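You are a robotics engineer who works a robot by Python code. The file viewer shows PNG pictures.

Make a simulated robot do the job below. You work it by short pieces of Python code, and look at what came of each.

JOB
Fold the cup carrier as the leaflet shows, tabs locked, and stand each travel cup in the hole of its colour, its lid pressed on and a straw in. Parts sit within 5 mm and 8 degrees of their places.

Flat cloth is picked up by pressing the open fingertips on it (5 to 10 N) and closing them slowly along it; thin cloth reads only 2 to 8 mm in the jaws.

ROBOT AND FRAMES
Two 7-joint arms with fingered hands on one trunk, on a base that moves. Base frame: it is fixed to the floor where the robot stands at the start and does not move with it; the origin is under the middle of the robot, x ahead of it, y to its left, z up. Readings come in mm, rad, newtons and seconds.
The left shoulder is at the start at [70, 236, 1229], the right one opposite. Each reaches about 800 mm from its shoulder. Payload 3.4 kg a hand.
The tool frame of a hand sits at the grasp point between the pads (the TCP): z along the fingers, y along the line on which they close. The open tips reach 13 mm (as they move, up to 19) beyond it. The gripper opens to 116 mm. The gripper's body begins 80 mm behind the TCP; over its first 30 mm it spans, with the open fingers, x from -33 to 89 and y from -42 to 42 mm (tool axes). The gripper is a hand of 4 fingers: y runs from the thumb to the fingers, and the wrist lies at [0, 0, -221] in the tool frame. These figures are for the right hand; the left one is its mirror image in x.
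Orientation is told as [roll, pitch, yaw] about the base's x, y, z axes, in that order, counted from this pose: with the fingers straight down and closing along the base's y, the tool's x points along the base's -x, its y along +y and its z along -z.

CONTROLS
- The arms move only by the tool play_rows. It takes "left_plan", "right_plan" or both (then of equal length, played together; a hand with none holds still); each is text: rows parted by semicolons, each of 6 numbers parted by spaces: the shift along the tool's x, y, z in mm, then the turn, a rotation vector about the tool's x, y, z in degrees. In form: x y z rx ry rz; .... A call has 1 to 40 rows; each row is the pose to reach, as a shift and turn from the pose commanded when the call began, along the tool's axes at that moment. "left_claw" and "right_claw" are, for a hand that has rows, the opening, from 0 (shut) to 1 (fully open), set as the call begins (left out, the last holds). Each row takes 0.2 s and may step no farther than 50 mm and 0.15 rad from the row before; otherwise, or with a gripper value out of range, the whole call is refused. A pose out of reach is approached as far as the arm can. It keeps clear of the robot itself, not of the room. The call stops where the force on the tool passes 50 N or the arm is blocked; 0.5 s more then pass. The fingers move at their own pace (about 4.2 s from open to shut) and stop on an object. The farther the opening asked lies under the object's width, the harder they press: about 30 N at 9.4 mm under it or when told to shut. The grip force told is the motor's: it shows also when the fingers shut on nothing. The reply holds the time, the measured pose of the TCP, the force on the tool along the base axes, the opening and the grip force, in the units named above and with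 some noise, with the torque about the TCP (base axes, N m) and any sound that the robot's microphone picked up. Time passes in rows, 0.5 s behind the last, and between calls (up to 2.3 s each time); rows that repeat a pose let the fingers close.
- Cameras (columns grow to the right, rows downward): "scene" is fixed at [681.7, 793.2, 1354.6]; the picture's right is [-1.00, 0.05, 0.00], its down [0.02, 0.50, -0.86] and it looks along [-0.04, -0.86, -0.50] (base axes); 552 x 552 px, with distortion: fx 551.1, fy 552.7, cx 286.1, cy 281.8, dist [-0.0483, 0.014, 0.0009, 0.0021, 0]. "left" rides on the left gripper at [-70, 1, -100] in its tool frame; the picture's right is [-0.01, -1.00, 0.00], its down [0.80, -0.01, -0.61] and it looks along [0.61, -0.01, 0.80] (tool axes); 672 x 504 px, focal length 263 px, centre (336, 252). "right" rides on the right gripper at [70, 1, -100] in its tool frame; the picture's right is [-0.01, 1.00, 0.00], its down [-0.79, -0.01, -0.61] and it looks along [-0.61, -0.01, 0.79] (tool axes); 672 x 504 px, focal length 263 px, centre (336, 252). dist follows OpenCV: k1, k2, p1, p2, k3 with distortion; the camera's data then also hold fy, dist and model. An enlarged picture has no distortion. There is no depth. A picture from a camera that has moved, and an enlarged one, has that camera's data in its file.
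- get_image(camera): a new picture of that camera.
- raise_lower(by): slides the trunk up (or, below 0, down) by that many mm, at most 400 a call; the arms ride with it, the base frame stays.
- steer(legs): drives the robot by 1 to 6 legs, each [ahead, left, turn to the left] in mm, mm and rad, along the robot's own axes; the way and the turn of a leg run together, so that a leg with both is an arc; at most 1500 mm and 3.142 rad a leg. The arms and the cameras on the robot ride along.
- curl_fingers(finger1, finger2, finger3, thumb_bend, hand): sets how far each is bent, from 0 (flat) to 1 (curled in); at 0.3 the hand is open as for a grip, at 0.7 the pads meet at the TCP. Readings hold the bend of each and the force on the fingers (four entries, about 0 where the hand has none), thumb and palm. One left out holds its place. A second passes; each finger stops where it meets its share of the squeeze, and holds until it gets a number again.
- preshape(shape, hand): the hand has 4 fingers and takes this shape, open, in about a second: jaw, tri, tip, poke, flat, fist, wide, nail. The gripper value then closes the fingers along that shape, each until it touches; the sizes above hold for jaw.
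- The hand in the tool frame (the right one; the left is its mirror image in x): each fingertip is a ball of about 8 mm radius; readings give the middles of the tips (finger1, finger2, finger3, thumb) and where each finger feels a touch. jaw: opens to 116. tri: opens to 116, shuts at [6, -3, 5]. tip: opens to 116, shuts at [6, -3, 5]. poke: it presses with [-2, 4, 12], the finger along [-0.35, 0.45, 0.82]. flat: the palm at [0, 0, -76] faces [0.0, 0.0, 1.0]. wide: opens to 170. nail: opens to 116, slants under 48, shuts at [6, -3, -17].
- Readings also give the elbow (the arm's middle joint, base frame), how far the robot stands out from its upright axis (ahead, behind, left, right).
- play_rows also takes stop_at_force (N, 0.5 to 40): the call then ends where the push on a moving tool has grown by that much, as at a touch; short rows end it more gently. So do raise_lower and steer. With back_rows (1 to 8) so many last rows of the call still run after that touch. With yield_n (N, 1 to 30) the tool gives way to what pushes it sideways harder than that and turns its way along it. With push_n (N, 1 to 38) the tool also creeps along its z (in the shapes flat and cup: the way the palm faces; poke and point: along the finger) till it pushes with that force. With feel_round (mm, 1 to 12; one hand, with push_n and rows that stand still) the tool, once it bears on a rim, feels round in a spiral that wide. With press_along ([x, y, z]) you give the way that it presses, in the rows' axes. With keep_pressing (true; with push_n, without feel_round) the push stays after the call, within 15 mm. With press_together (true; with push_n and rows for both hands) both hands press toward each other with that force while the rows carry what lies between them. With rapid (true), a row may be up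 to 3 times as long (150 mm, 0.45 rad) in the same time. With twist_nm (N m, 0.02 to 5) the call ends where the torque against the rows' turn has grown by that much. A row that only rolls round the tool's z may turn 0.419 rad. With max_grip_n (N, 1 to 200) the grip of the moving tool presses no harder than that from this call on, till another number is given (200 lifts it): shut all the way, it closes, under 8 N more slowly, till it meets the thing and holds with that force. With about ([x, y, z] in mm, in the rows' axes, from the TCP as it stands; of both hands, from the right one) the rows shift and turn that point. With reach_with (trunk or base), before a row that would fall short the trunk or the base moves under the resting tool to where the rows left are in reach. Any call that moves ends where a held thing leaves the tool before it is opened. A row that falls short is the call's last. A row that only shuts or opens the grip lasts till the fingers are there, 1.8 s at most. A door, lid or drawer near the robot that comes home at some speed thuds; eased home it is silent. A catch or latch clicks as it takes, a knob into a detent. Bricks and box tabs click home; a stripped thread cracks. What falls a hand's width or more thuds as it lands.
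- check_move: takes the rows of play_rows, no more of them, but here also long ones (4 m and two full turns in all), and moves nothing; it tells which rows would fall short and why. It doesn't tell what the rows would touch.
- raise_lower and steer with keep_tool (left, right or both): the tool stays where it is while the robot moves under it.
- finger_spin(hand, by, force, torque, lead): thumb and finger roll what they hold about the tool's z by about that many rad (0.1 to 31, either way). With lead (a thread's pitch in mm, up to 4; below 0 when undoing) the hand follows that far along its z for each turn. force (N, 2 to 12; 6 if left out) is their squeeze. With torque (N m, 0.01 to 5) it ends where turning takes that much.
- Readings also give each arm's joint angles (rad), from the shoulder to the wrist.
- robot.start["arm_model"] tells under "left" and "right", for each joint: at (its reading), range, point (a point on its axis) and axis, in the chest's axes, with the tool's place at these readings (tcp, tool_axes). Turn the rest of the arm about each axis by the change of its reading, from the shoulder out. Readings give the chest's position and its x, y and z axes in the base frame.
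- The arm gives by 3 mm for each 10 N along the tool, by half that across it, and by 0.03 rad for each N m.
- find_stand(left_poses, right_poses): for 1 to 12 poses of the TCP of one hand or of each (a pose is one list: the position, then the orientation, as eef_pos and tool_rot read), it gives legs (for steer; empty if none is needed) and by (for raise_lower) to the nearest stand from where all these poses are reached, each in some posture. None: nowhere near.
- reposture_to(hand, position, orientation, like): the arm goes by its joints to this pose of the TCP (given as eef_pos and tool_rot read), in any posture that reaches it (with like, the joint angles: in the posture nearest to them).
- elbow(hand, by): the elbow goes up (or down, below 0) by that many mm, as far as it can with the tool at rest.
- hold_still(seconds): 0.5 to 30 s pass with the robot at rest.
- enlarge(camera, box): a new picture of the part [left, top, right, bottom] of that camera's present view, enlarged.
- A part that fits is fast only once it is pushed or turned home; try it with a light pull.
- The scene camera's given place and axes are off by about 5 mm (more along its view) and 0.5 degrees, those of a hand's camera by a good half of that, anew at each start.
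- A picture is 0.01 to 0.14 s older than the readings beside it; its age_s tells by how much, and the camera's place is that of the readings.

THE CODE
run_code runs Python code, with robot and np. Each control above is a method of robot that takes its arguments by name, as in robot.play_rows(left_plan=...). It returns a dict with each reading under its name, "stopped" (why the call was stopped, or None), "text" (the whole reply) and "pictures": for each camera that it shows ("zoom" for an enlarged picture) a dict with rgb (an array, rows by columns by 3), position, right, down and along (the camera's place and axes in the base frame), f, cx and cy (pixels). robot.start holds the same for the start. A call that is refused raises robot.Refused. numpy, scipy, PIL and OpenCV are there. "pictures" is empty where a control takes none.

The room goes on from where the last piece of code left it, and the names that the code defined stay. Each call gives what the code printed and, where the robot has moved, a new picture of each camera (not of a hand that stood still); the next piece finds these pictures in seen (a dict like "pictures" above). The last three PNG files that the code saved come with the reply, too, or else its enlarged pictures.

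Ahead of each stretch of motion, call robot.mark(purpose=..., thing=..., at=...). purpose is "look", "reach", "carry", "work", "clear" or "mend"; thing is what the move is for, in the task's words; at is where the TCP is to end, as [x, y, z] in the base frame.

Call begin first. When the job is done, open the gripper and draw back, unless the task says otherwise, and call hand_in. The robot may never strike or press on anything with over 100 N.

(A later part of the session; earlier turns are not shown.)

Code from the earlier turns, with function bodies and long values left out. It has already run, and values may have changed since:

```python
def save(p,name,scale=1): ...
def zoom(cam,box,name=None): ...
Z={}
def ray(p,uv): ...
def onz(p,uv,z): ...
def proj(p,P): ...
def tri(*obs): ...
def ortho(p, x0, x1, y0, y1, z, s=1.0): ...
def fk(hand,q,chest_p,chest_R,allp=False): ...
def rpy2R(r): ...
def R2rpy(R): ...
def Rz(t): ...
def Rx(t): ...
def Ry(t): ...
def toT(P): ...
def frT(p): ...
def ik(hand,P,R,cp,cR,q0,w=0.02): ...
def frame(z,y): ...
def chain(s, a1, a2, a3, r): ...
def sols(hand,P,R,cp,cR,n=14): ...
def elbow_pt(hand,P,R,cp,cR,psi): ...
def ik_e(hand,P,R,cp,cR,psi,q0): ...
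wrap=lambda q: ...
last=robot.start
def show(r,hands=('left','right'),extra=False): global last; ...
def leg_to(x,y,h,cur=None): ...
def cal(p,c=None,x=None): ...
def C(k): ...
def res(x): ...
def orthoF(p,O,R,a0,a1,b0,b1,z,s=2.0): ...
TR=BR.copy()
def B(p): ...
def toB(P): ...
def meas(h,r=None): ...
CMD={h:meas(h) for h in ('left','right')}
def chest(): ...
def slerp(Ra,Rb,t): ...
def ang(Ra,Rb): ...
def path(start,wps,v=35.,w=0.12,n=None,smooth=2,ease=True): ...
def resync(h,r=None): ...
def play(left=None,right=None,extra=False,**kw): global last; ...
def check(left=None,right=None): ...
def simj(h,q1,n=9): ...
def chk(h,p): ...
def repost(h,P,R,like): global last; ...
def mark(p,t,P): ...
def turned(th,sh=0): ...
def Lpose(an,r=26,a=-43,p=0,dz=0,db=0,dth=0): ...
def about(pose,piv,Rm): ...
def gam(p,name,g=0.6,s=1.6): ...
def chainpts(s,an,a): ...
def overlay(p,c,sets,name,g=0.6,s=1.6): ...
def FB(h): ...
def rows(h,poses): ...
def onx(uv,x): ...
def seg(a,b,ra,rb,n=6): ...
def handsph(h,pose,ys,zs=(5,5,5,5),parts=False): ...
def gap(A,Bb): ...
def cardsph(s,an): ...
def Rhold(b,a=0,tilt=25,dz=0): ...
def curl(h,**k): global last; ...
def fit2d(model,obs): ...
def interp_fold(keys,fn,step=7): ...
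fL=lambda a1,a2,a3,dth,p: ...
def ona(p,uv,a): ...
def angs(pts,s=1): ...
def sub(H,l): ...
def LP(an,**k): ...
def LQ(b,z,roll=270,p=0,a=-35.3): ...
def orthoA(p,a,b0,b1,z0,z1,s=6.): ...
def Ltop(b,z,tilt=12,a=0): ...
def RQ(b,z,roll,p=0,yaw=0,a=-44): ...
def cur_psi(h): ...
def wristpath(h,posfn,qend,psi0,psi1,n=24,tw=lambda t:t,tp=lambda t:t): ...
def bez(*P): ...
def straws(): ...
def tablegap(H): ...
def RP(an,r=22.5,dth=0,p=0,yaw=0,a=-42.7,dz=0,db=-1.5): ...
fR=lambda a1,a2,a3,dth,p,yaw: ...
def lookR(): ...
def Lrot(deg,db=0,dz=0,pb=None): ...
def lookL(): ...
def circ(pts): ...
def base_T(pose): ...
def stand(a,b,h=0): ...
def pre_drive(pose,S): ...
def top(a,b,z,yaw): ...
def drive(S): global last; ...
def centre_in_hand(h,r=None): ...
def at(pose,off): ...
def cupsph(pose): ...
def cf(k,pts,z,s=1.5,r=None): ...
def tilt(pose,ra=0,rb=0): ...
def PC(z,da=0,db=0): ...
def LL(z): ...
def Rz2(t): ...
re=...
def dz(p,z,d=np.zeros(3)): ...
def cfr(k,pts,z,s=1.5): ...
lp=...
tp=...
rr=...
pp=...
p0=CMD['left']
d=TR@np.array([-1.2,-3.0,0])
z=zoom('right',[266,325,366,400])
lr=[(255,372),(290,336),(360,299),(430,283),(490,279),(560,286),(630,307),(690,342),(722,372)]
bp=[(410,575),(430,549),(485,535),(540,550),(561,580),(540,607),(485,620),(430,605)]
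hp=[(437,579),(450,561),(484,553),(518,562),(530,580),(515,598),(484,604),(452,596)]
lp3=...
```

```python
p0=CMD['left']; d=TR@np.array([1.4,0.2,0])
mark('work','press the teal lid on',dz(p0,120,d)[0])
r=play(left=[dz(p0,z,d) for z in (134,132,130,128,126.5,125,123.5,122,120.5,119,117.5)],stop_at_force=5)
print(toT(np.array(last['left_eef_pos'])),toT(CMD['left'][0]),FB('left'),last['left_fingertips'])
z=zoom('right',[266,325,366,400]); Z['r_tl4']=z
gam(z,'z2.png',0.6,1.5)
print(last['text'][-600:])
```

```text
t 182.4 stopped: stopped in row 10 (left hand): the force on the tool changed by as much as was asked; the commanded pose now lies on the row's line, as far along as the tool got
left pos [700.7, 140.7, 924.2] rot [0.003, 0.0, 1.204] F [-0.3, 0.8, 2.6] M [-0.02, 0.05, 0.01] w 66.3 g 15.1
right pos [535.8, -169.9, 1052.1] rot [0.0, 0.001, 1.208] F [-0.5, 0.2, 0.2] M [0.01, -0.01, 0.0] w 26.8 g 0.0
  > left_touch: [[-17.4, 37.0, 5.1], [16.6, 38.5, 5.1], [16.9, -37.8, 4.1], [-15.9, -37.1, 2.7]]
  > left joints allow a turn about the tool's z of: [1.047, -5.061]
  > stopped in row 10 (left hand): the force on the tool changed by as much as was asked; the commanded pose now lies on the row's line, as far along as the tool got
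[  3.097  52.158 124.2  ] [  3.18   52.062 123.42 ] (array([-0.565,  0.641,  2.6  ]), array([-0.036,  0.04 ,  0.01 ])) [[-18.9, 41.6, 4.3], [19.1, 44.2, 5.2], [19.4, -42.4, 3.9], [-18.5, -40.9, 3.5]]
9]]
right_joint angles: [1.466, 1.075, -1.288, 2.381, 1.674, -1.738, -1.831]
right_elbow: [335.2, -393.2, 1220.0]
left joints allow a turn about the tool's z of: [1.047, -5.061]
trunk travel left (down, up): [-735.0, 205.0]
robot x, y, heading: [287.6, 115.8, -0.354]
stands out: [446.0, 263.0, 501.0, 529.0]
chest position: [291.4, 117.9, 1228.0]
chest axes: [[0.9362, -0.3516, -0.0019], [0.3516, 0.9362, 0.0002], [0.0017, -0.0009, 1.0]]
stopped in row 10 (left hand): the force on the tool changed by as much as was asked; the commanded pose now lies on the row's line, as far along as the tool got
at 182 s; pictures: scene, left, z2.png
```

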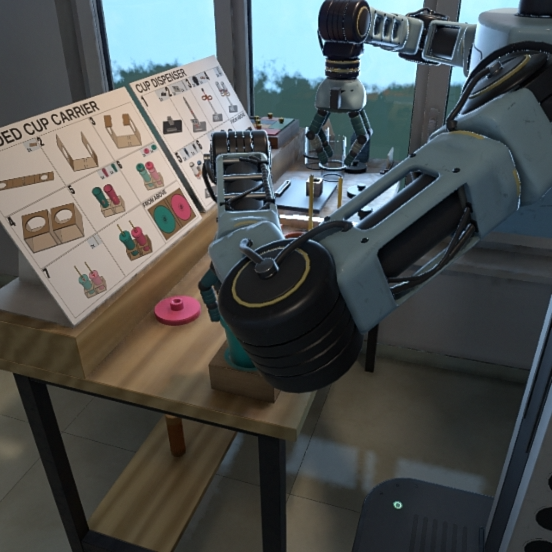

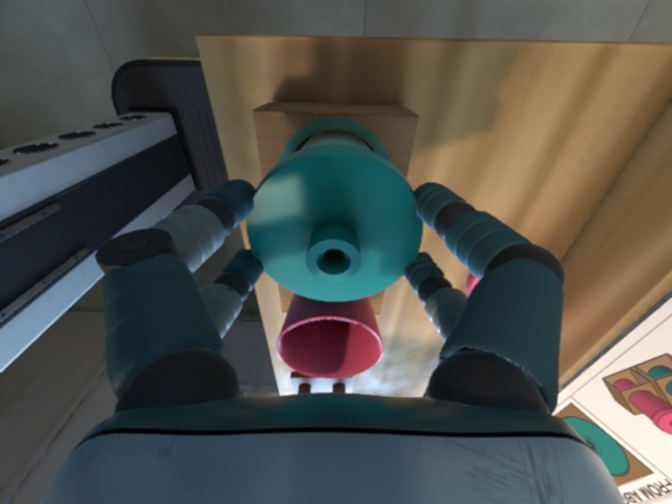

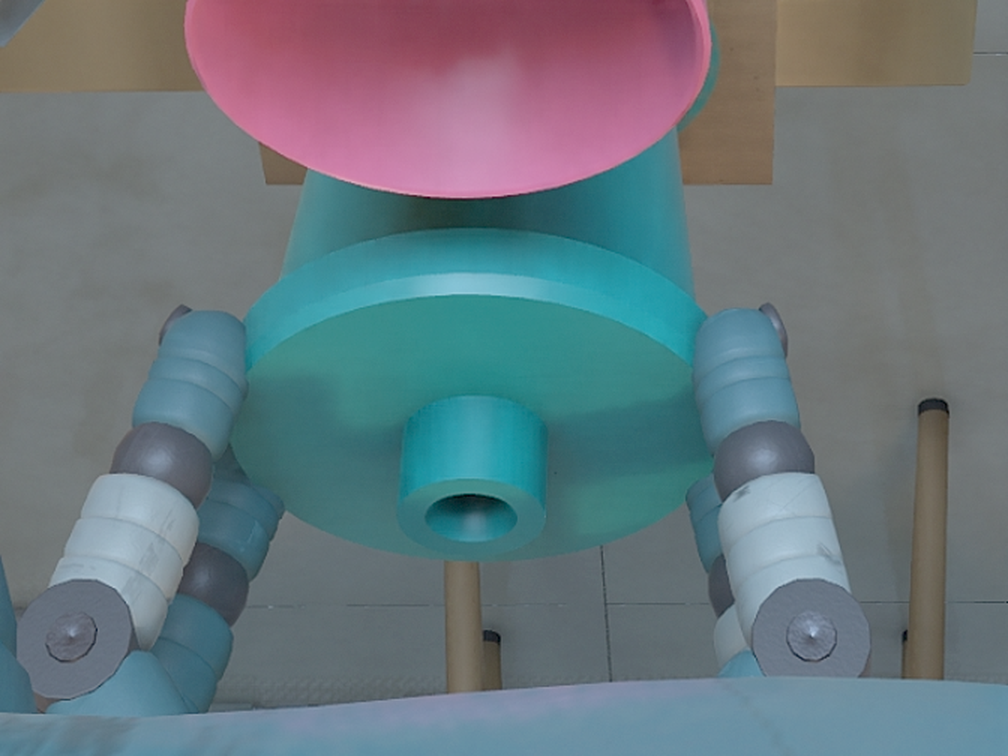

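```python
p0=CMD['left']
r=play(left=[p0]*7,push_n=20,max_grip_n=22,left_claw=0.35)
print(toT(np.array(last['left_eef_pos'])),toT(CMD['left'][0]),FB('left'),last['left_fingertips'])
z=zoom('right',[266,325,366,400]); Z['r_tl5']=z
gam(z,'z2.png',0.6,1.5)
print(r['text'])
```

```text
t 184.7 stopped: None
left pos [700.8, 142.6, 921.1] rot [0.003, 0.0, 1.204] F [-0.4, 0.6, 20.5] M [0.0, 0.15, 0.01] w 65.9 g 22.0
right pos [534.4, -171.0, 1051.6] rot [-0.002, 0.001, 1.208] F [-1.1, 0.1, -1.3] M [-0.02, -0.01, 0.01] w 26.8 g 0.0
  > left_mean force: [-0.55, 1.46, 19.02]
  > left_touch: [[-16.8, 36.5, 4.4], [16.2, 38.8, 3.8], [16.7, -38.5, 4.0], [-17.2, -35.5, 4.5]]
  > right_mean force: [-0.07, 0.05, -0.08]
  > left joints allow a turn about the tool's z of: [1.047, -5.236]
  > heard: snap
[  2.515  53.97  121.1  ] [  2.594  53.907 114.95 ] (array([-1.033,  1.17 , 19.02 ]), array([-0.053,  0.14 ,  0.01 ])) [[-18.9, 41.6, 4.3], [19.3, 42.5, 5.1], [19.4, -42.4, 3.9], [-18.7, -40.4, 3.7]]
time_s: 184.7
left_eef_pos: [700.8, 142.6, 921.1]
left_tool_rot: [0.003, 0.0, 1.204]
left_ft_force: [-0.4, 0.6, 20.5]
left_mean force: [-0.55, 1.46, 19.02]
left_moment: [0.0, 0.15, 0.01]
left_width: 65.9
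left_finger_force: 22.0
left_shape: tip
left_bend: [0.47, 0.46, 0.46, 0.48]
left_finger forces: [21.4, 21.2, 21.1, 0.1, 21.6, 0.1]
left_fingertips: [[-18.9, 41.6, 4.3], [19.3, 42.5, 5.1], [19.4, -42.4, 3.9], [-18.7, -40.4, 3.7]]
left_touch: [[-16.8, 36.5, 4.4], [16.2, 38.8, 3.8], [16.7, -38.5, 4.0], [-17.2, -35.5, 4.5]]
left_joint angles: [0.883, 0.878, -1.124, 2.145, 1.161, -1.703, -2.005]
left_elbow: [654.8, 440.4, 1114.8]
right_eef_pos: [534.4, -171.0, 1051.6]
right_tool_rot: [-0.002, 0.001, 1.208]
right_ft_force: [-1.1, 0.1, -1.3]
right_mean force: [-0.07, 0.05, -0.08]
right_moment: [-0.02, -0.01, 0.01]
right_width: 26.8
right_finger_force: 0.0
right_shape: jaw
right_bend: [0.6, 0.6, 0.6, 0.6]
right_finger forces: [0.1, 0.0, 0.0, 0.1, 0.0, 0.0]
right_fingertips: [[18.4, 21.7, 5.4], [-18.9, 22.3, 4.6], [-18.9, -21.9, 4.4], [19.1, -22.4, 4.9]]
right_joint angles: [1.466, 1.073, -1.29, 2.377, 1.67, -1.737, -1.834]
right_elbow: [335.2, -393.2, 1220.0]
left joints allow a turn about the tool's z of: [1.047, -5.236]
trunk travel left (down, up): [-735.0, 205.0]
robot x, y, heading: [287.6, 115.8, -0.354]
stands out: [446.0, 263.0, 500.0, 530.0]
chest position: [289.0, 117.6, 1228.9]
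chest axes: [[0.9362, -0.3516, -0.0001], [0.3516, 0.9362, 0.0008], [-0.0002, -0.0008, 1.0]]
heard: snap
at 185 s; pictures: scene, left, z2.png
```

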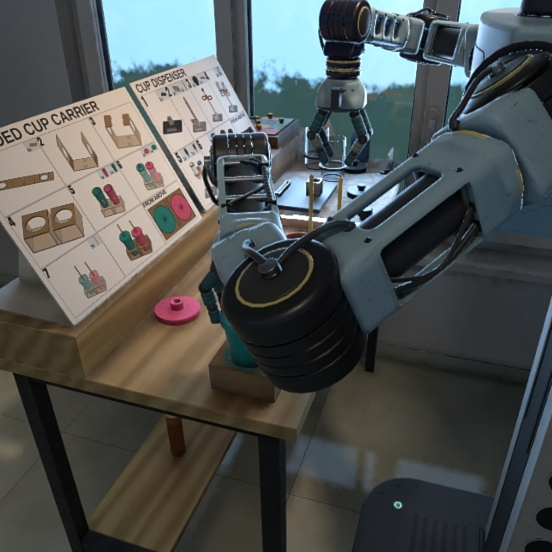

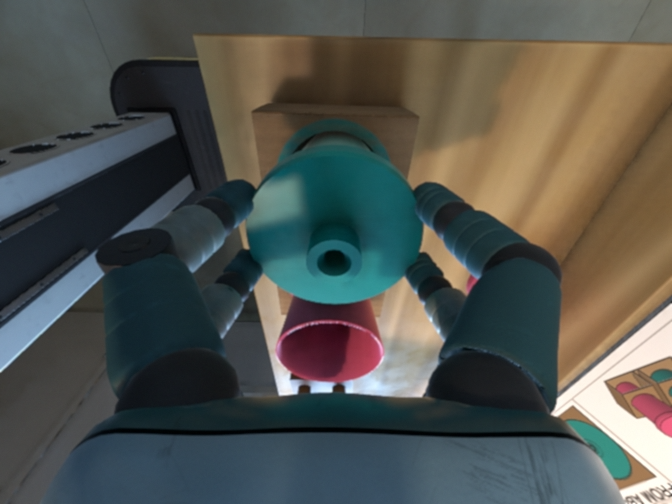

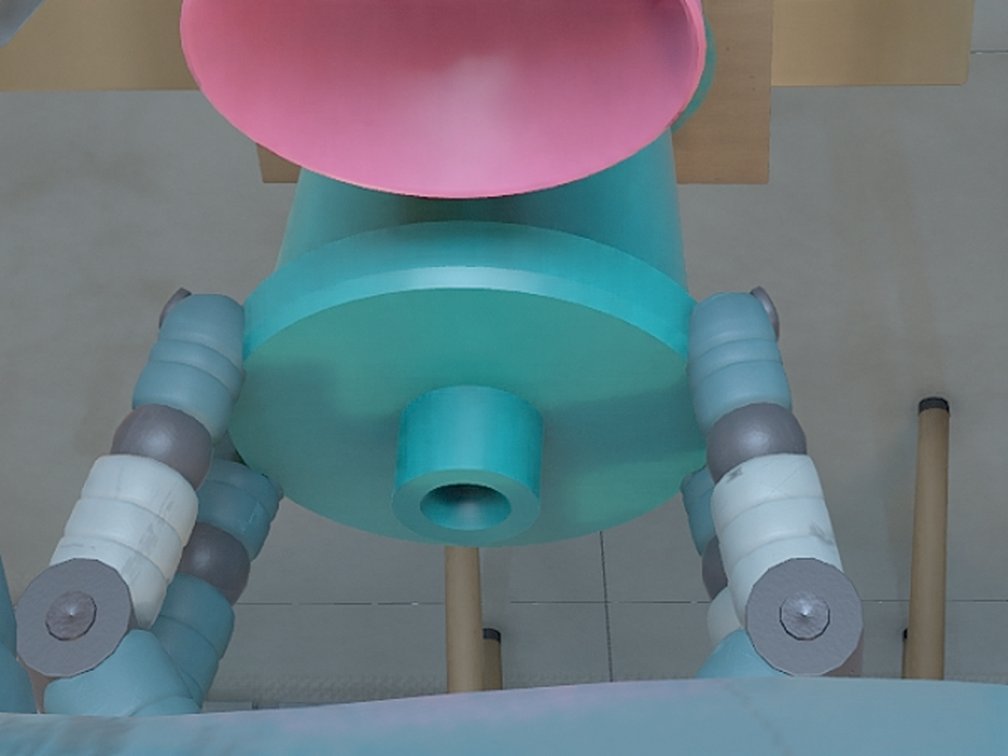

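```python
z0=zoom('scene',[200,320,320,410])
p0=CMD['left']
mark('work','check the teal lid with a light pull',dz(p0,131)[0])
r=play(left=[dz(p0,z) for z in (120,126,131)])
print(toT(np.array(last['left_eef_pos'])),FB('left'))
z=zoom('right',[266,325,366,400]); Z['r_tl6']=z
gam(z,'z2.png',0.6,1.5)
z1=zoom('scene',[200,320,320,410])
gam(np.hstack([z0['rgb'],z1['rgb']]),'z.png',0.5,1.2)
z=zoom('left',[241,80,431,223]); Z['l_tl6']=z
gam(z,'z3.png',0.6,1.5)
```

```text
t 185.8 stopped: None
left pos [701.0, 140.1, 930.3] rot [0.001, -0.003, 1.204] F [0.8, -0.3, -1.3] M [0.02, -0.02, -0.01] w 66.3 g 21.9
right pos [536.4, -170.3, 1051.5] rot [-0.002, 0.001, 1.208] F [-0.2, -0.5, -0.2] M [0.05, -0.01, -0.01] w 26.8 g 0.1
  > left_touch: [[-16.5, 37.4, 4.8], [17.4, 39.4, 6.0], [17.0, -37.3, 3.9], [-17.4, -36.0, 3.1]]
  > left joints allow a turn about the tool's z of: [1.047, -5.061]
[  3.59   51.704 130.3  ] (array([ 0.854,  0.004, -1.3  ]), array([ 0.026, -0.012, -0.01 ]))
at 186 s; pictures: scene, left, z2.png, z.png, z3.png
```

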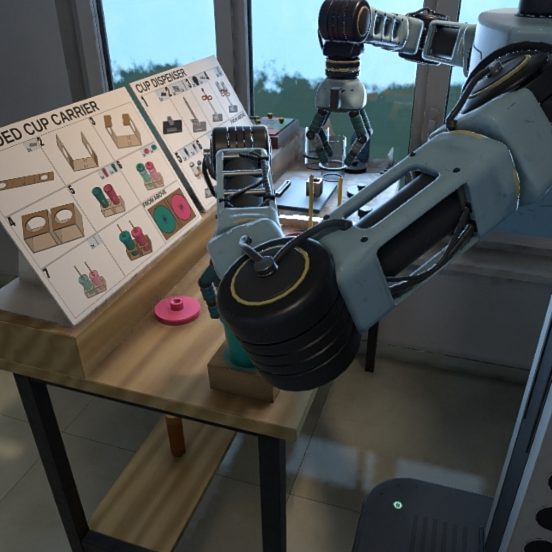

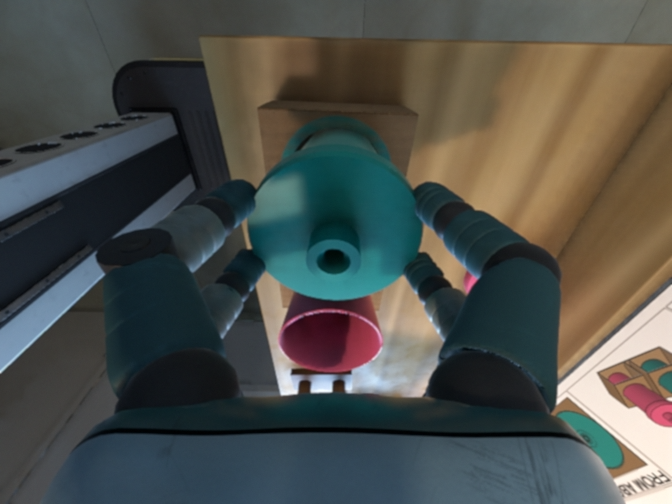

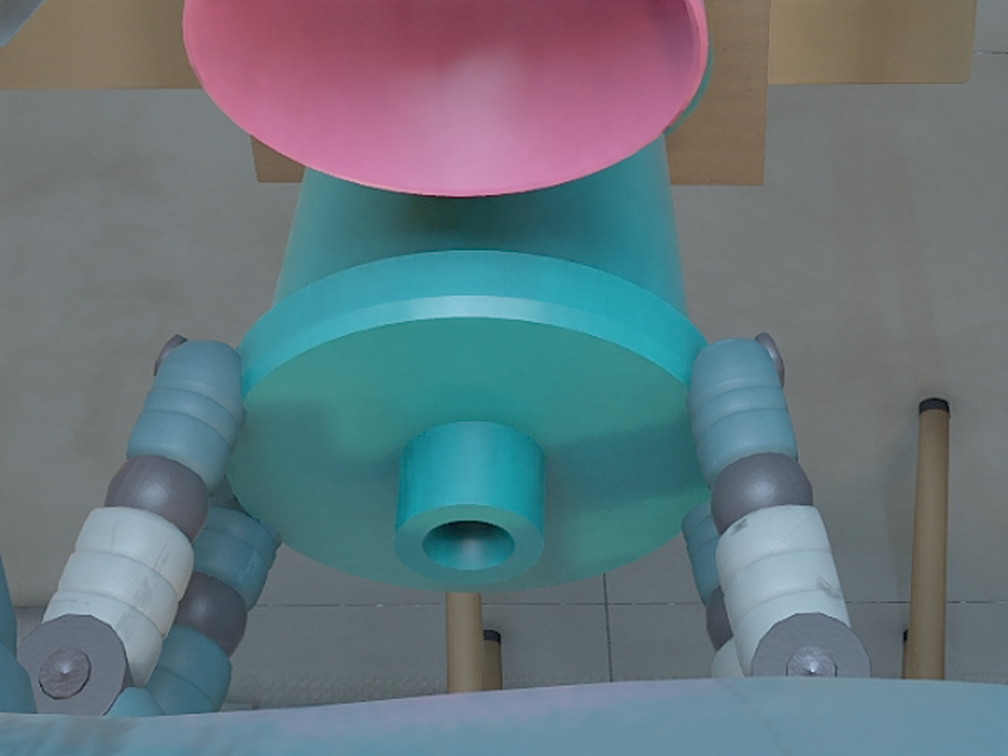

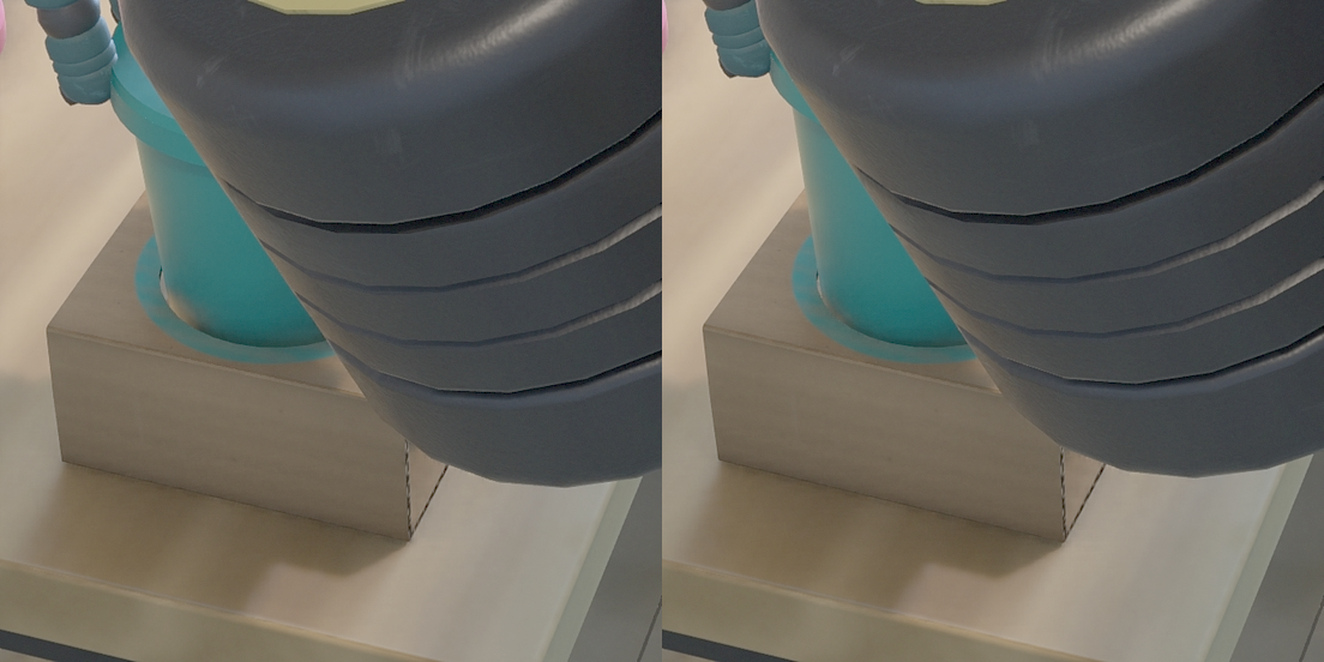

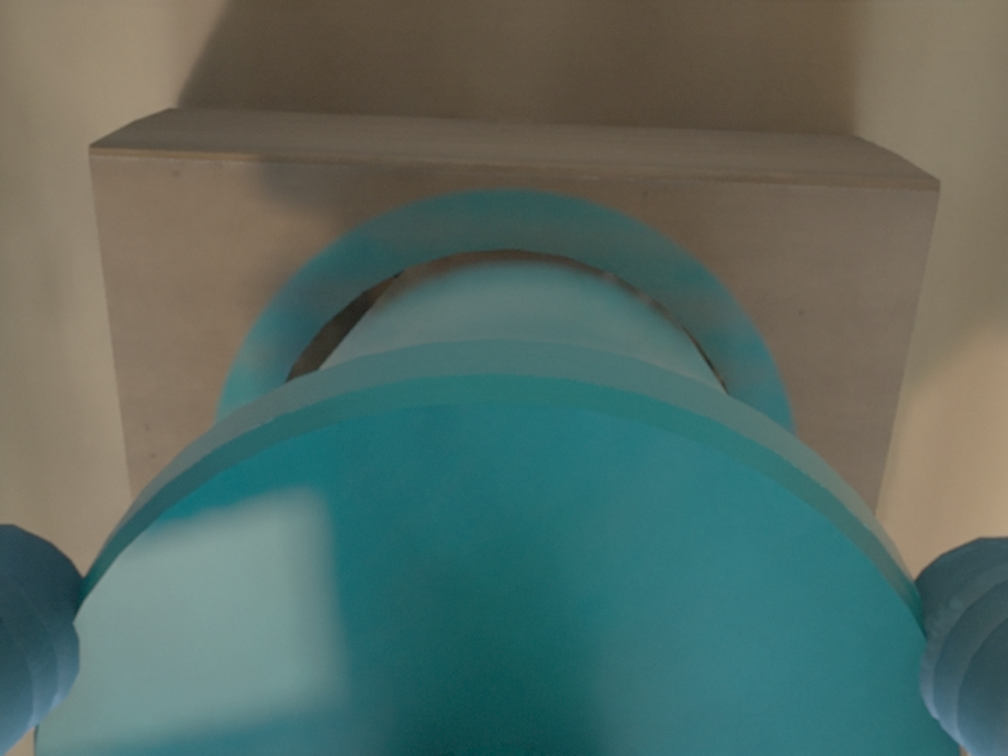

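```python
p0=CMD['left']; d=TR@np.array([-2.0,0,0])
mark('work','set the lidded teal cup back down',dz(p0,123,d)[0])
r=play(left=[dz(p0,z,d) for z in (129.5,126.5,124.5,123,122,121)],stop_at_force=3)
print(toT(np.array(last['left_eef_pos'])),toT(CMD['left'][0]),FB('left'))
z=zoom('left',[241,80,431,223]); Z['l_tl7']=z
gam(z,'z3.png',0.6,1.5)
for yaw in (90,110):
  for zz in (11,):
    pl=path(CMD['left'],[dz(p0,170),top(150,-50,170,yaw),top(196,-82,90,yaw),top(196,-82,zz,yaw)],v=15)
    t=chk('left',pl); m=re.search(r'\(row (\d+)',t)
    print(yaw,len(pl),np.round(toT(pl[int(m.group(1))-1][0])) if m else '',t)
```

```text
t 187.4 stopped: stopped in row 6 (left hand): the force on the tool changed by as much as was asked; the commanded pose now lies on the row's line, as far along as the tool got
left pos [699.8, 142.1, 924.4] rot [0.001, -0.003, 1.204] F [0.7, -0.1, -0.3] M [0.01, 0.02, 0.01] w 66.3 g 21.9
right pos [536.6, -170.3, 1051.1] rot [0.0, 0.001, 1.208] F [-0.4, 0.1, -0.1] M [-0.03, 0.0, 0.03] w 26.8 g 0.1
  > left_touch: [[-17.3, 36.3, 5.0], [17.2, 39.7, 6.4], [17.1, -38.5, 3.9], [-16.0, -35.9, 4.5]]
  > left joints allow a turn about the tool's z of: [1.047, -5.061]
  > stopped in row 6 (left hand): the force on the tool changed by as much as was asked; the commanded pose now lies on the row's line, as far along as the tool got
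[  1.758  53.147 124.4  ] [  1.655  53.124 124.49 ] (array([ 0.69 ,  0.155, -0.3  ]), array([0.002, 0.022, 0.01 ]))
90 27  every row is in reach
110 27  every row is in reach
at 187 s; pictures: scene, left, z3.png
```

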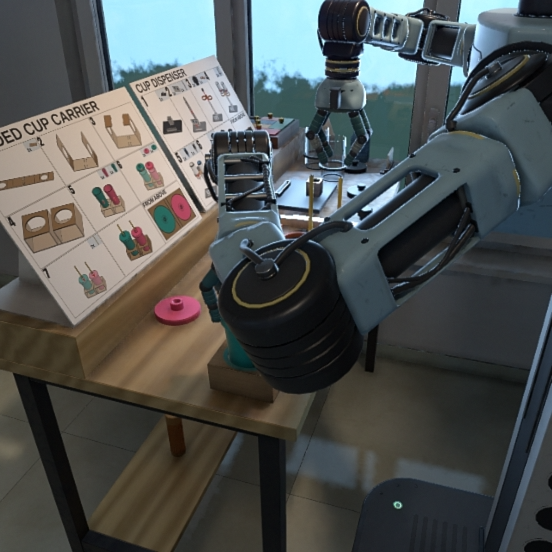

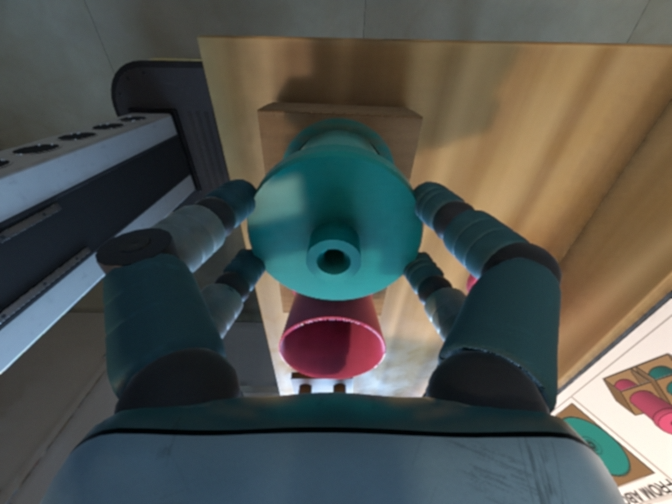

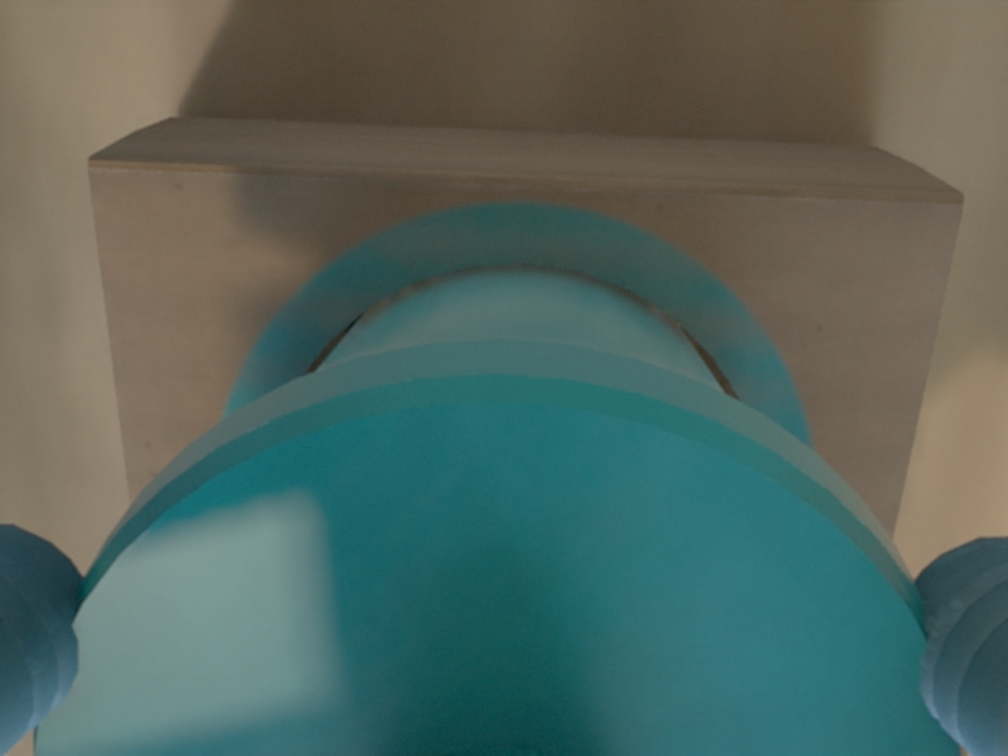

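```python
z=zoom('scene',[40,250,220,400]); Z['s_sh']=z
gam(z,'z.png',0.6,1.5)
for yaw in (90,110,130):
    S=handsph('left',top(196,-82,12,yaw),(53,53,-53,-53))
    S=np.array(S); T=np.array([toT(s[:3]) for s in S])
    for lo,hi in ((0,30),(30,60),(60,90),(90,150)):
        m=(T[:,2]>=lo)&(T[:,2]<hi)
        print(yaw,lo,hi,np.round((T[m,0]+S[m,3]).max()))
```

```text
Traceback (most recent call last):
  File "code122", line 6, in <module>
    S=np.array(S); T=np.array([toT(s[:3]) for s in S])
ValueError: setting an array element with a sequence. The requested array has an inhomogeneous shape after 2 dimensions. The detected shape was (2, 95) + inhomogeneous part.
at 187 s; pictures: z.png
```

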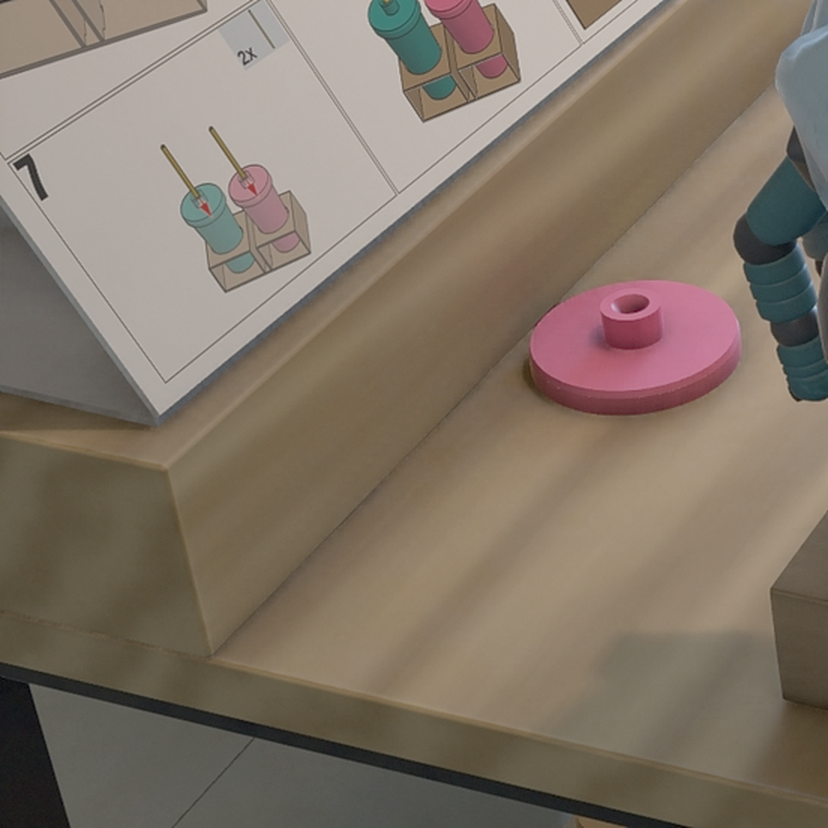

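```python
for uv in [(213,656),(400,462),(520,343),(700,162)]:
    print(np.round(toT(onz(C('s_sh'),np.array(uv)/1.5,801)),1))
print('pink lid',cf('s_sh',[(531,378),(560,403),(620,415),(690,404),(735,372),(742,350)],801),cf('s_sh',[(530,350),(545,313),(590,289),(650,280),(710,292),(738,322)],812))
for yaw in (90,120,135,150,180):
    S,rad=handsph('left',top(196,-82,12,yaw),(53,53,-53,-53))
    T=np.array([toT(s) for s in S]); rad=np.array(rad)
    print(yaw,[(lo,np.round((T[m,0]+rad[m]).max())) for lo,hi in ((0,30),(30,60),(60,90),(90,150)) for m in [(T[:,2]>=lo)&(T[:,2]<hi)]])
```

```text
[246.4 128.3   1. ]
[246.7  12.6   1. ]
[244.9 -73.1   1. ]
[ 242.6 -231.     1. ]
pink lid (array([195.5, -79. ,   1. ]), 41.7, 0.8) (array([195.6, -78.1,  12. ]), 40.7, 0.4)
Traceback (most recent call last):
  File "code123", line 7, in <module>
    T=np.array([toT(s) for s in S]); rad=np.array(rad)
                ~~~^^^
  File "code8", line 7, in toT
    def toT(P): return TR.T@(np.asarray(P)-TO)
                             ~~~~~~~~~~~~~^~~
ValueError: operands could not be broadcast together with shapes (4,) (3,)
at 187 s; pictures: none, as the robot has not moved
```

```python
for yaw in (150,165,180):
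    S,names=handsph('left',top(195,-81,12,yaw),(53,53,-53,-53))
    S=np.array(S);T=np.array([toT(s[:3]) for s in S])
    print(yaw,[(lo,float(np.round((T[m,0]+S[m,3]).max()))) for lo,hi in ((0,30),(30,60),(60,90),(90,150),(150,400)) for m in [(T[:,2]>=lo)&(T[:,2]<hi)] if m.any()])
# shelf by the left camera's earlier picture
gam(Z['l_lp_a'],'a.png',0.6,1.5)
p0=CMD['left']
Lp=top(192,-81,75,180)
pl=path(dz(p0,150),[top(30,42,176,100),top(160,-50,165,165),top(190,-80,115,180),Lp],v=32,w=0.125)
pl=[p0]*4+[dz(p0,127),dz(p0,135),dz(p0,150)]+pl
print(len(pl),chk('left',pl+path(Lp,[top(195,-81,10,180)],n=5)))
print([tuple(np.round(toT(p[0])).astype(int).tolist()) for p in pl])
```

```text
150 [(0, 215.0), (30, 238.0), (60, 238.0), (90, 248.0), (150, 240.0)]
165 [(0, 220.0), (30, 233.0), (60, 233.0), (90, 252.0), (150, 240.0)]
180 [(0, 223.0), (30, 226.0), (60, 226.0), (90, 253.0), (150, 240.0)]
23 every row is in reach
[(2, 53, 124), (2, 53, 124), (2, 53, 124), (2, 53, 124), (2, 53, 127), (2, 53, 135), (2, 53, 150), (11, 49, 159), (28, 41, 168), (42, 32, 171), (56, 23, 172), (70, 13, 172), (84, 4, 171), (97, -6, 170), (111, -15, 169), (124, -25, 167), (138, -35, 164), (152, -45, 159), (165, -56, 151), (179, -69, 134), (189, -79, 108), (191, -81, 86), (192, -81, 75)]
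at 187 s; pictures: scene, a.png
```

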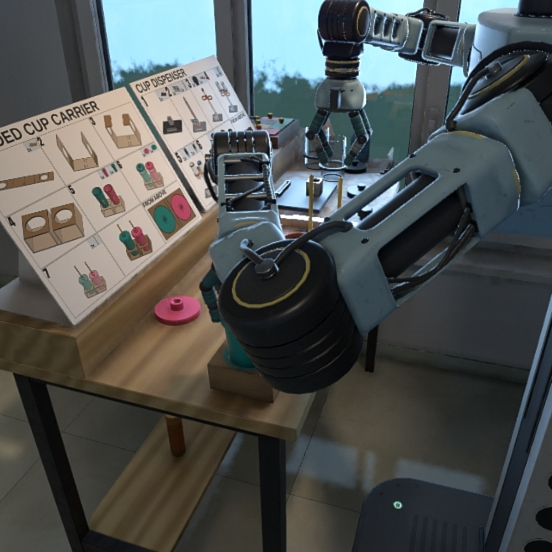

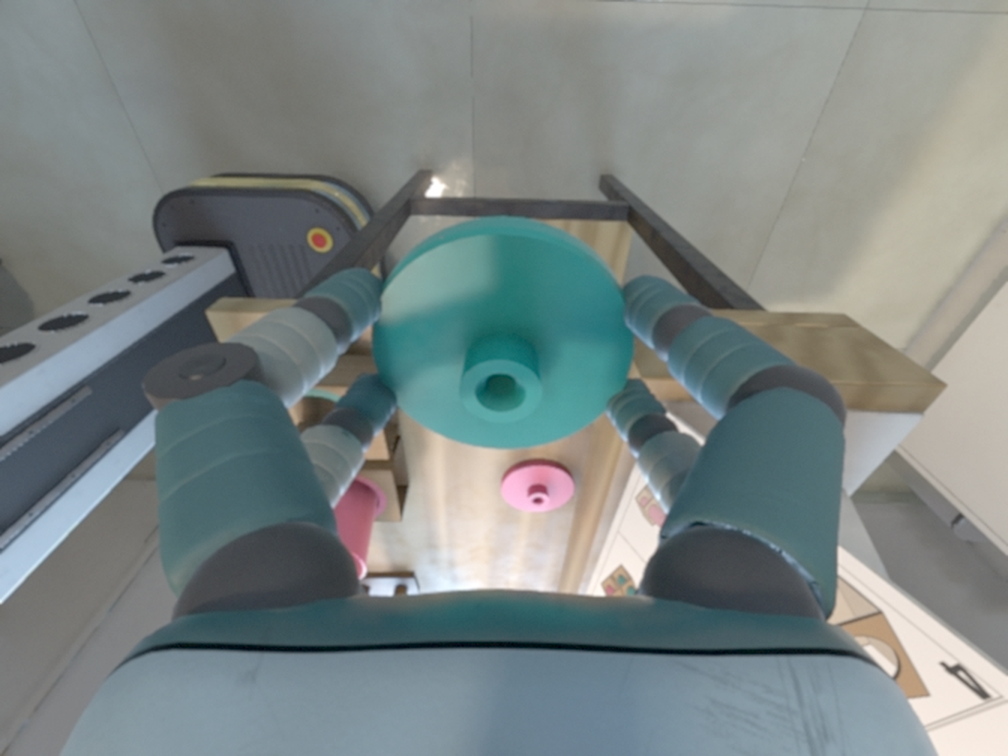

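```python
mark('reach','pink lid',top(195,-81,13,180)[0])
r=play(left=pl,left_claw=0.77)
print(toT(np.array(last['left_eef_pos'])),last['left_joint angles'])
z=zoom('left',[246,100,426,235]); Z['l_lp1']=z
gam(z,'z.png',0.6,1.5)
z=zoom('right',[251,270,371,400]); Z['r_tl8']=z
gam(z,'z2.png',0.6,1.5)
```

```text
t 193.5 stopped: None
left pos [828.8, -51.5, 875.1] rot [-0.002, -0.003, 2.783] F [-0.6, 0.1, 1.3] M [-0.01, 0.02, 0.01] w 89.4 g 0.0
right pos [536.3, -169.4, 1051.6] rot [-0.002, 0.001, 1.208] F [0.3, 0.2, 0.0] M [0.0, 0.01, 0.04] w 26.8 g 0.1
  > left joints allow a turn about the tool's z of: [2.094, -4.014]
[191.099 -82.026  75.1  ] [1.148, 0.03, -1.206, 0.841, 1.028, -1.532, -0.827]
at 194 s; pictures: scene, left, z.png, z2.png
```

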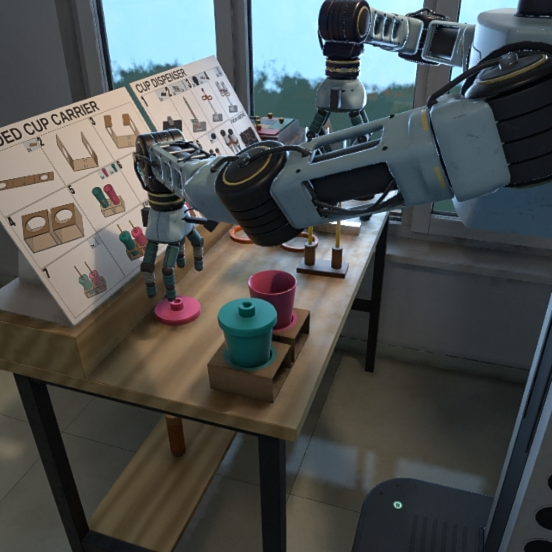

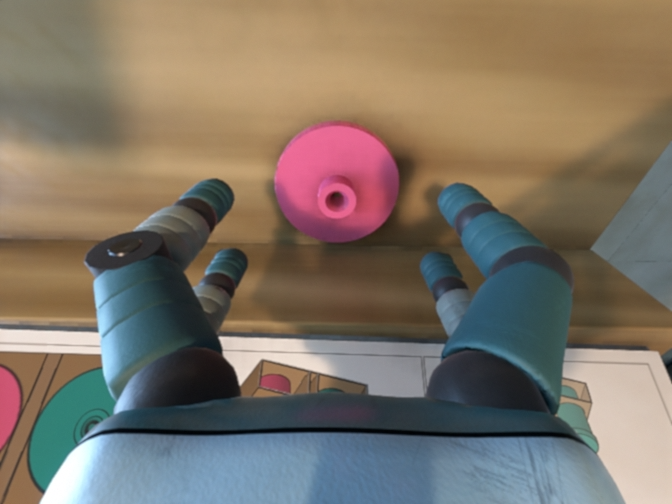

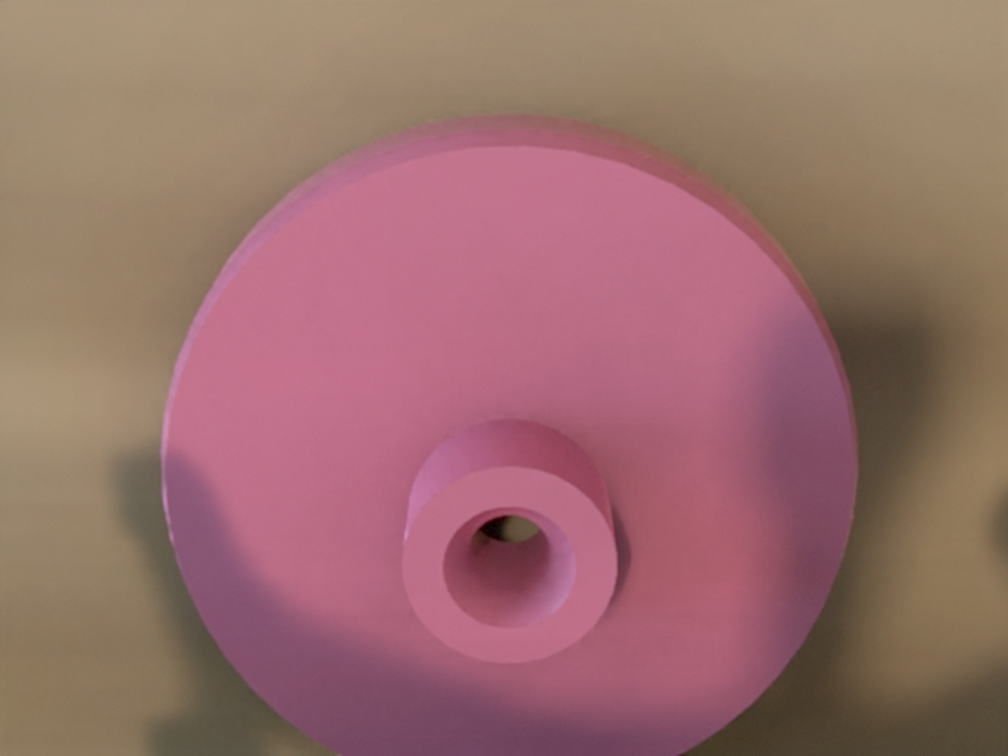

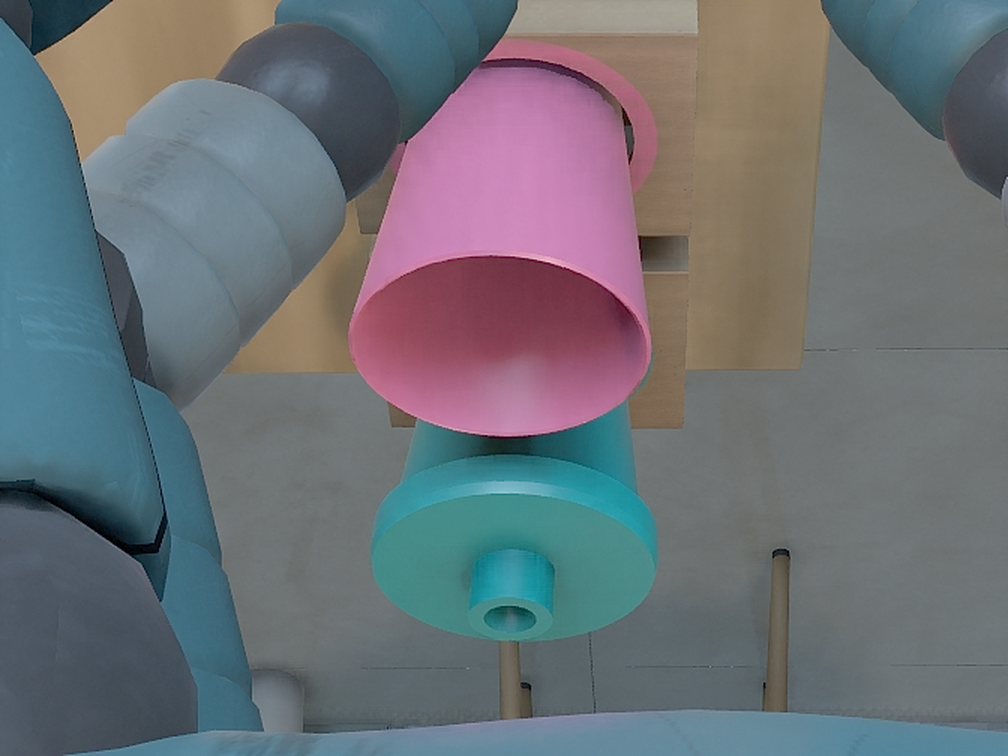

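```python
tp=[(167,460),(190,345),(260,240),(370,172),(510,145),(650,175),(760,248),(830,350),(853,470),(825,600),(765,692),(690,748),(325,750),(255,693),(192,595)]
c1=cf('l_lp1',tp,812.5); print(c1)
bp=[(402,565),(432,495),(510,466),(588,497),(617,568),(586,635),(510,663),(432,635)]
c2=cf('l_lp1',bp,825); print(c2)
P,R=meas('left'); print(toT(np.array(Z['l_lp1']['position'])), toT(CMD['left'][0]+CMD['left'][1]@np.array([-70,1,-100])))
print('shelf',[np.round(toT(onz(cal(seen['left'],'l'),np.array(uv),800.5)),1) for uv in [(20,239),(280,243),(580,250)]])
```

```text
(array([193.4, -81.5,  12.5]), 40.2, 0.4)
(array([194. , -81.5,  25. ]), 12.0, 0.1)
[122.552 -82.927 174.1  ] [122. -82. 175.]
shelf [array([ 243.9, -332.9,    0.5]), array([ 243.4, -126.2,    0.5]), array([245.4, 120.3,   0.5])]
at 194 s; pictures: none, as the robot has not moved
```

```python
g=top(195.2,-81.1,20,180)
r=play(left=[dz(g,z) for z in (64,46,30,21,18)])
r=play(left=[dz(g,z) for z in (16,14.5,13.5,12.5,11.5,10.5)],stop_at_force=2)
t=toT(np.array(last['left_eef_pos'])); print(t,toT(CMD['left'][0]))
if t[2]<15.5:
    p0=CMD['left']; p1=(p0[0]+np.array([0,0,0.5]),p0[1])
    r=play(left=[p1]*5,left_claw=0.35,max_grip_n=18)
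    print(last['left_fingertips'], last['left_finger forces'])
    print(centre_in_hand('left'), toT(np.array(last['left_eef_pos'])))
```

```text
t 194.9 stopped: None
left pos [833.6, -52.3, 818.3] rot [-0.002, -0.005, 2.783] F [-1.0, 0.3, 0.7] M [-0.02, -0.01, -0.04] w 89.4 g 0.0
right pos [536.3, -169.5, 1051.6] rot [-0.002, 0.001, 1.208] F [-1.1, 0.6, -0.6] M [0.0, -0.01, 0.0] w 26.8 g 0.2
  > left joints allow a turn about the tool's z of: [2.094, -4.014]
t 196.7 stopped: stopped in row 6 (left hand): the force on the tool changed by as much as was asked; the commanded pose now lies on the row's line, as far along as the tool got
left pos [833.6, -53.2, 813.1] rot [-0.002, -0.003, 2.781] F [-0.2, 0.2, 1.1] M [-0.02, 0.04, 0.0] w 89.6 g 0.0
right pos [536.4, -169.4, 1051.6] rot [0.0, 0.001, 1.208] F [-0.4, 0.1, 0.3] M [0.03, 0.0, -0.03] w 26.8 g 0.0
  > left joints allow a turn about the tool's z of: [2.094, -4.014]
  > stopped in row 6 (left hand): the force on the tool changed by as much as was asked; the commanded pose now lies on the row's line, as far along as the tool got
[196.19  -81.911  13.1  ] [196.228 -81.928  12.77 ]
t 198.5 stopped: None
left pos [832.5, -52.9, 811.8] rot [-0.002, -0.003, 2.783] F [-0.3, -0.4, 0.1] M [-0.06, 0.03, 0.0] w 66.6 g 18.4
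right pos [536.3, -169.4, 1051.6] rot [-0.002, 0.001, 1.208] F [0.2, -0.2, -0.4] M [0.01, -0.04, -0.01] w 26.8 g 0.0
  > left_mean force: [0.02, 0.22, 0.49]
  > left_touch: [[-16.1, 38.8, 4.9], [17.8, 39.3, 5.4], [17.9, -37.7, 4.5], [-16.8, -36.2, 4.6]]
  > right_mean force: [0.05, 0.3, -0.22]
  > left joints allow a turn about the tool's z of: [2.094, -4.014]
[[-19.2, 41.6, 5.8], [18.5, 44.8, 3.7], [18.8, -43.3, 5.5], [-17.9, -40.3, 3.9]] [16.0, 17.3, 17.2, 0.1, 15.0, 0.0]
(array([3.581, 0.839, 4.725]), np.float64(46.55453639205314)) [195.055 -82.021  11.8  ]
at 199 s; pictures: scene, left
```

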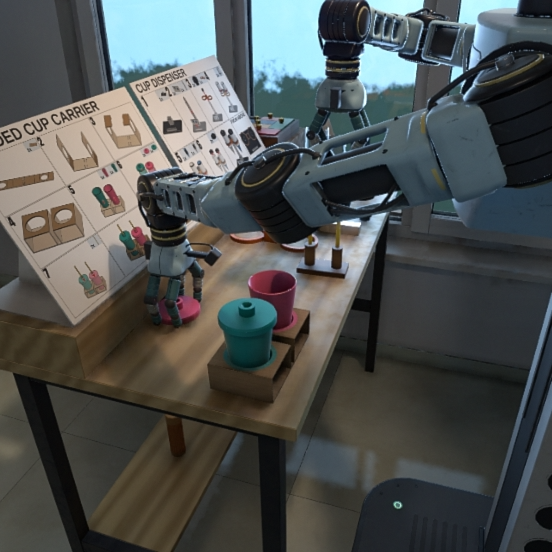

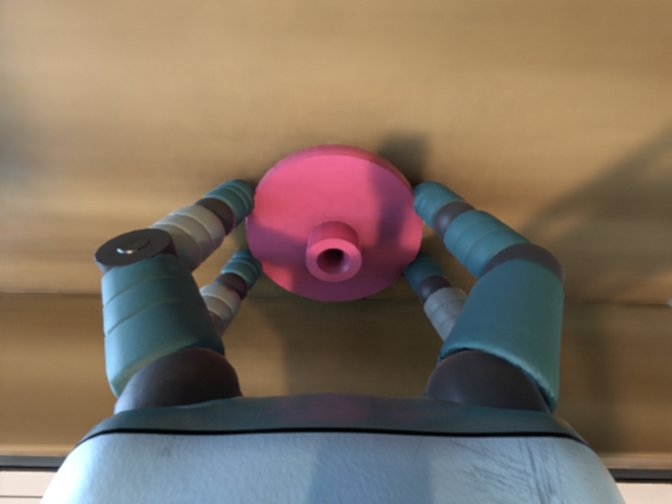

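```python
p0=CMD['left']
offL=np.array([2.3,0.5,0])
Lh=at(top(0.5,-47,176,90),offL)
pl=path(p0,[top(190,-81,55,180),top(165,-76,150,160),top(70,-57,180,112),Lh],v=32,w=0.125)
print(len(pl),chk('left',pl+path(Lh,[dz(Lh,115)],n=3)))
print([tuple(np.round(toT(p[0])).astype(int).tolist()) for p in pl])
mark('carry','pink lid onto the pink cup',Lh[0])
r=play(left=pl)
print(centre_in_hand('left'))
z=zoom('left',[241,70,431,213]); Z['l_pl1']=z
gam(z,'z.png',0.6,1.5)
z=zoom('right',[251,270,371,400]); Z['r_pl1']=z
gam(z,'z2.png',0.6,1.5)
```

```text
16 every row is in reach
[(194, -82, 29), (188, -81, 59), (181, -79, 89), (173, -78, 117), (162, -75, 136), (150, -73, 149), (137, -70, 157), (123, -68, 163), (110, -65, 167), (95, -62, 171), (80, -59, 175), (64, -56, 177), (46, -53, 178), (25, -49, 177), (9, -46, 176), (1, -45, 176)]
t 202.3 stopped: None
left pos [664.1, 52.7, 975.3] rot [-0.002, 0.005, 1.211] F [-0.5, 0.1, 0.0] M [0.02, 0.0, -0.02] w 66.7 g 18.2
right pos [536.6, -169.0, 1051.7] rot [0.0, 0.001, 1.208] F [0.2, 0.5, -0.3] M [-0.02, -0.02, -0.02] w 26.8 g 0.1
  > left_touch: [[-15.9, 38.1, 4.6], [17.9, 38.3, 4.4], [18.3, -37.9, 5.1], [-16.3, -35.8, 3.9]]
  > left joints allow a turn about the tool's z of: [1.222, -4.712]
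(array([3.581, 0.839, 4.725]), np.float64(46.55453639205314))
at 202 s; pictures: scene, left, z.png, z2.png
```

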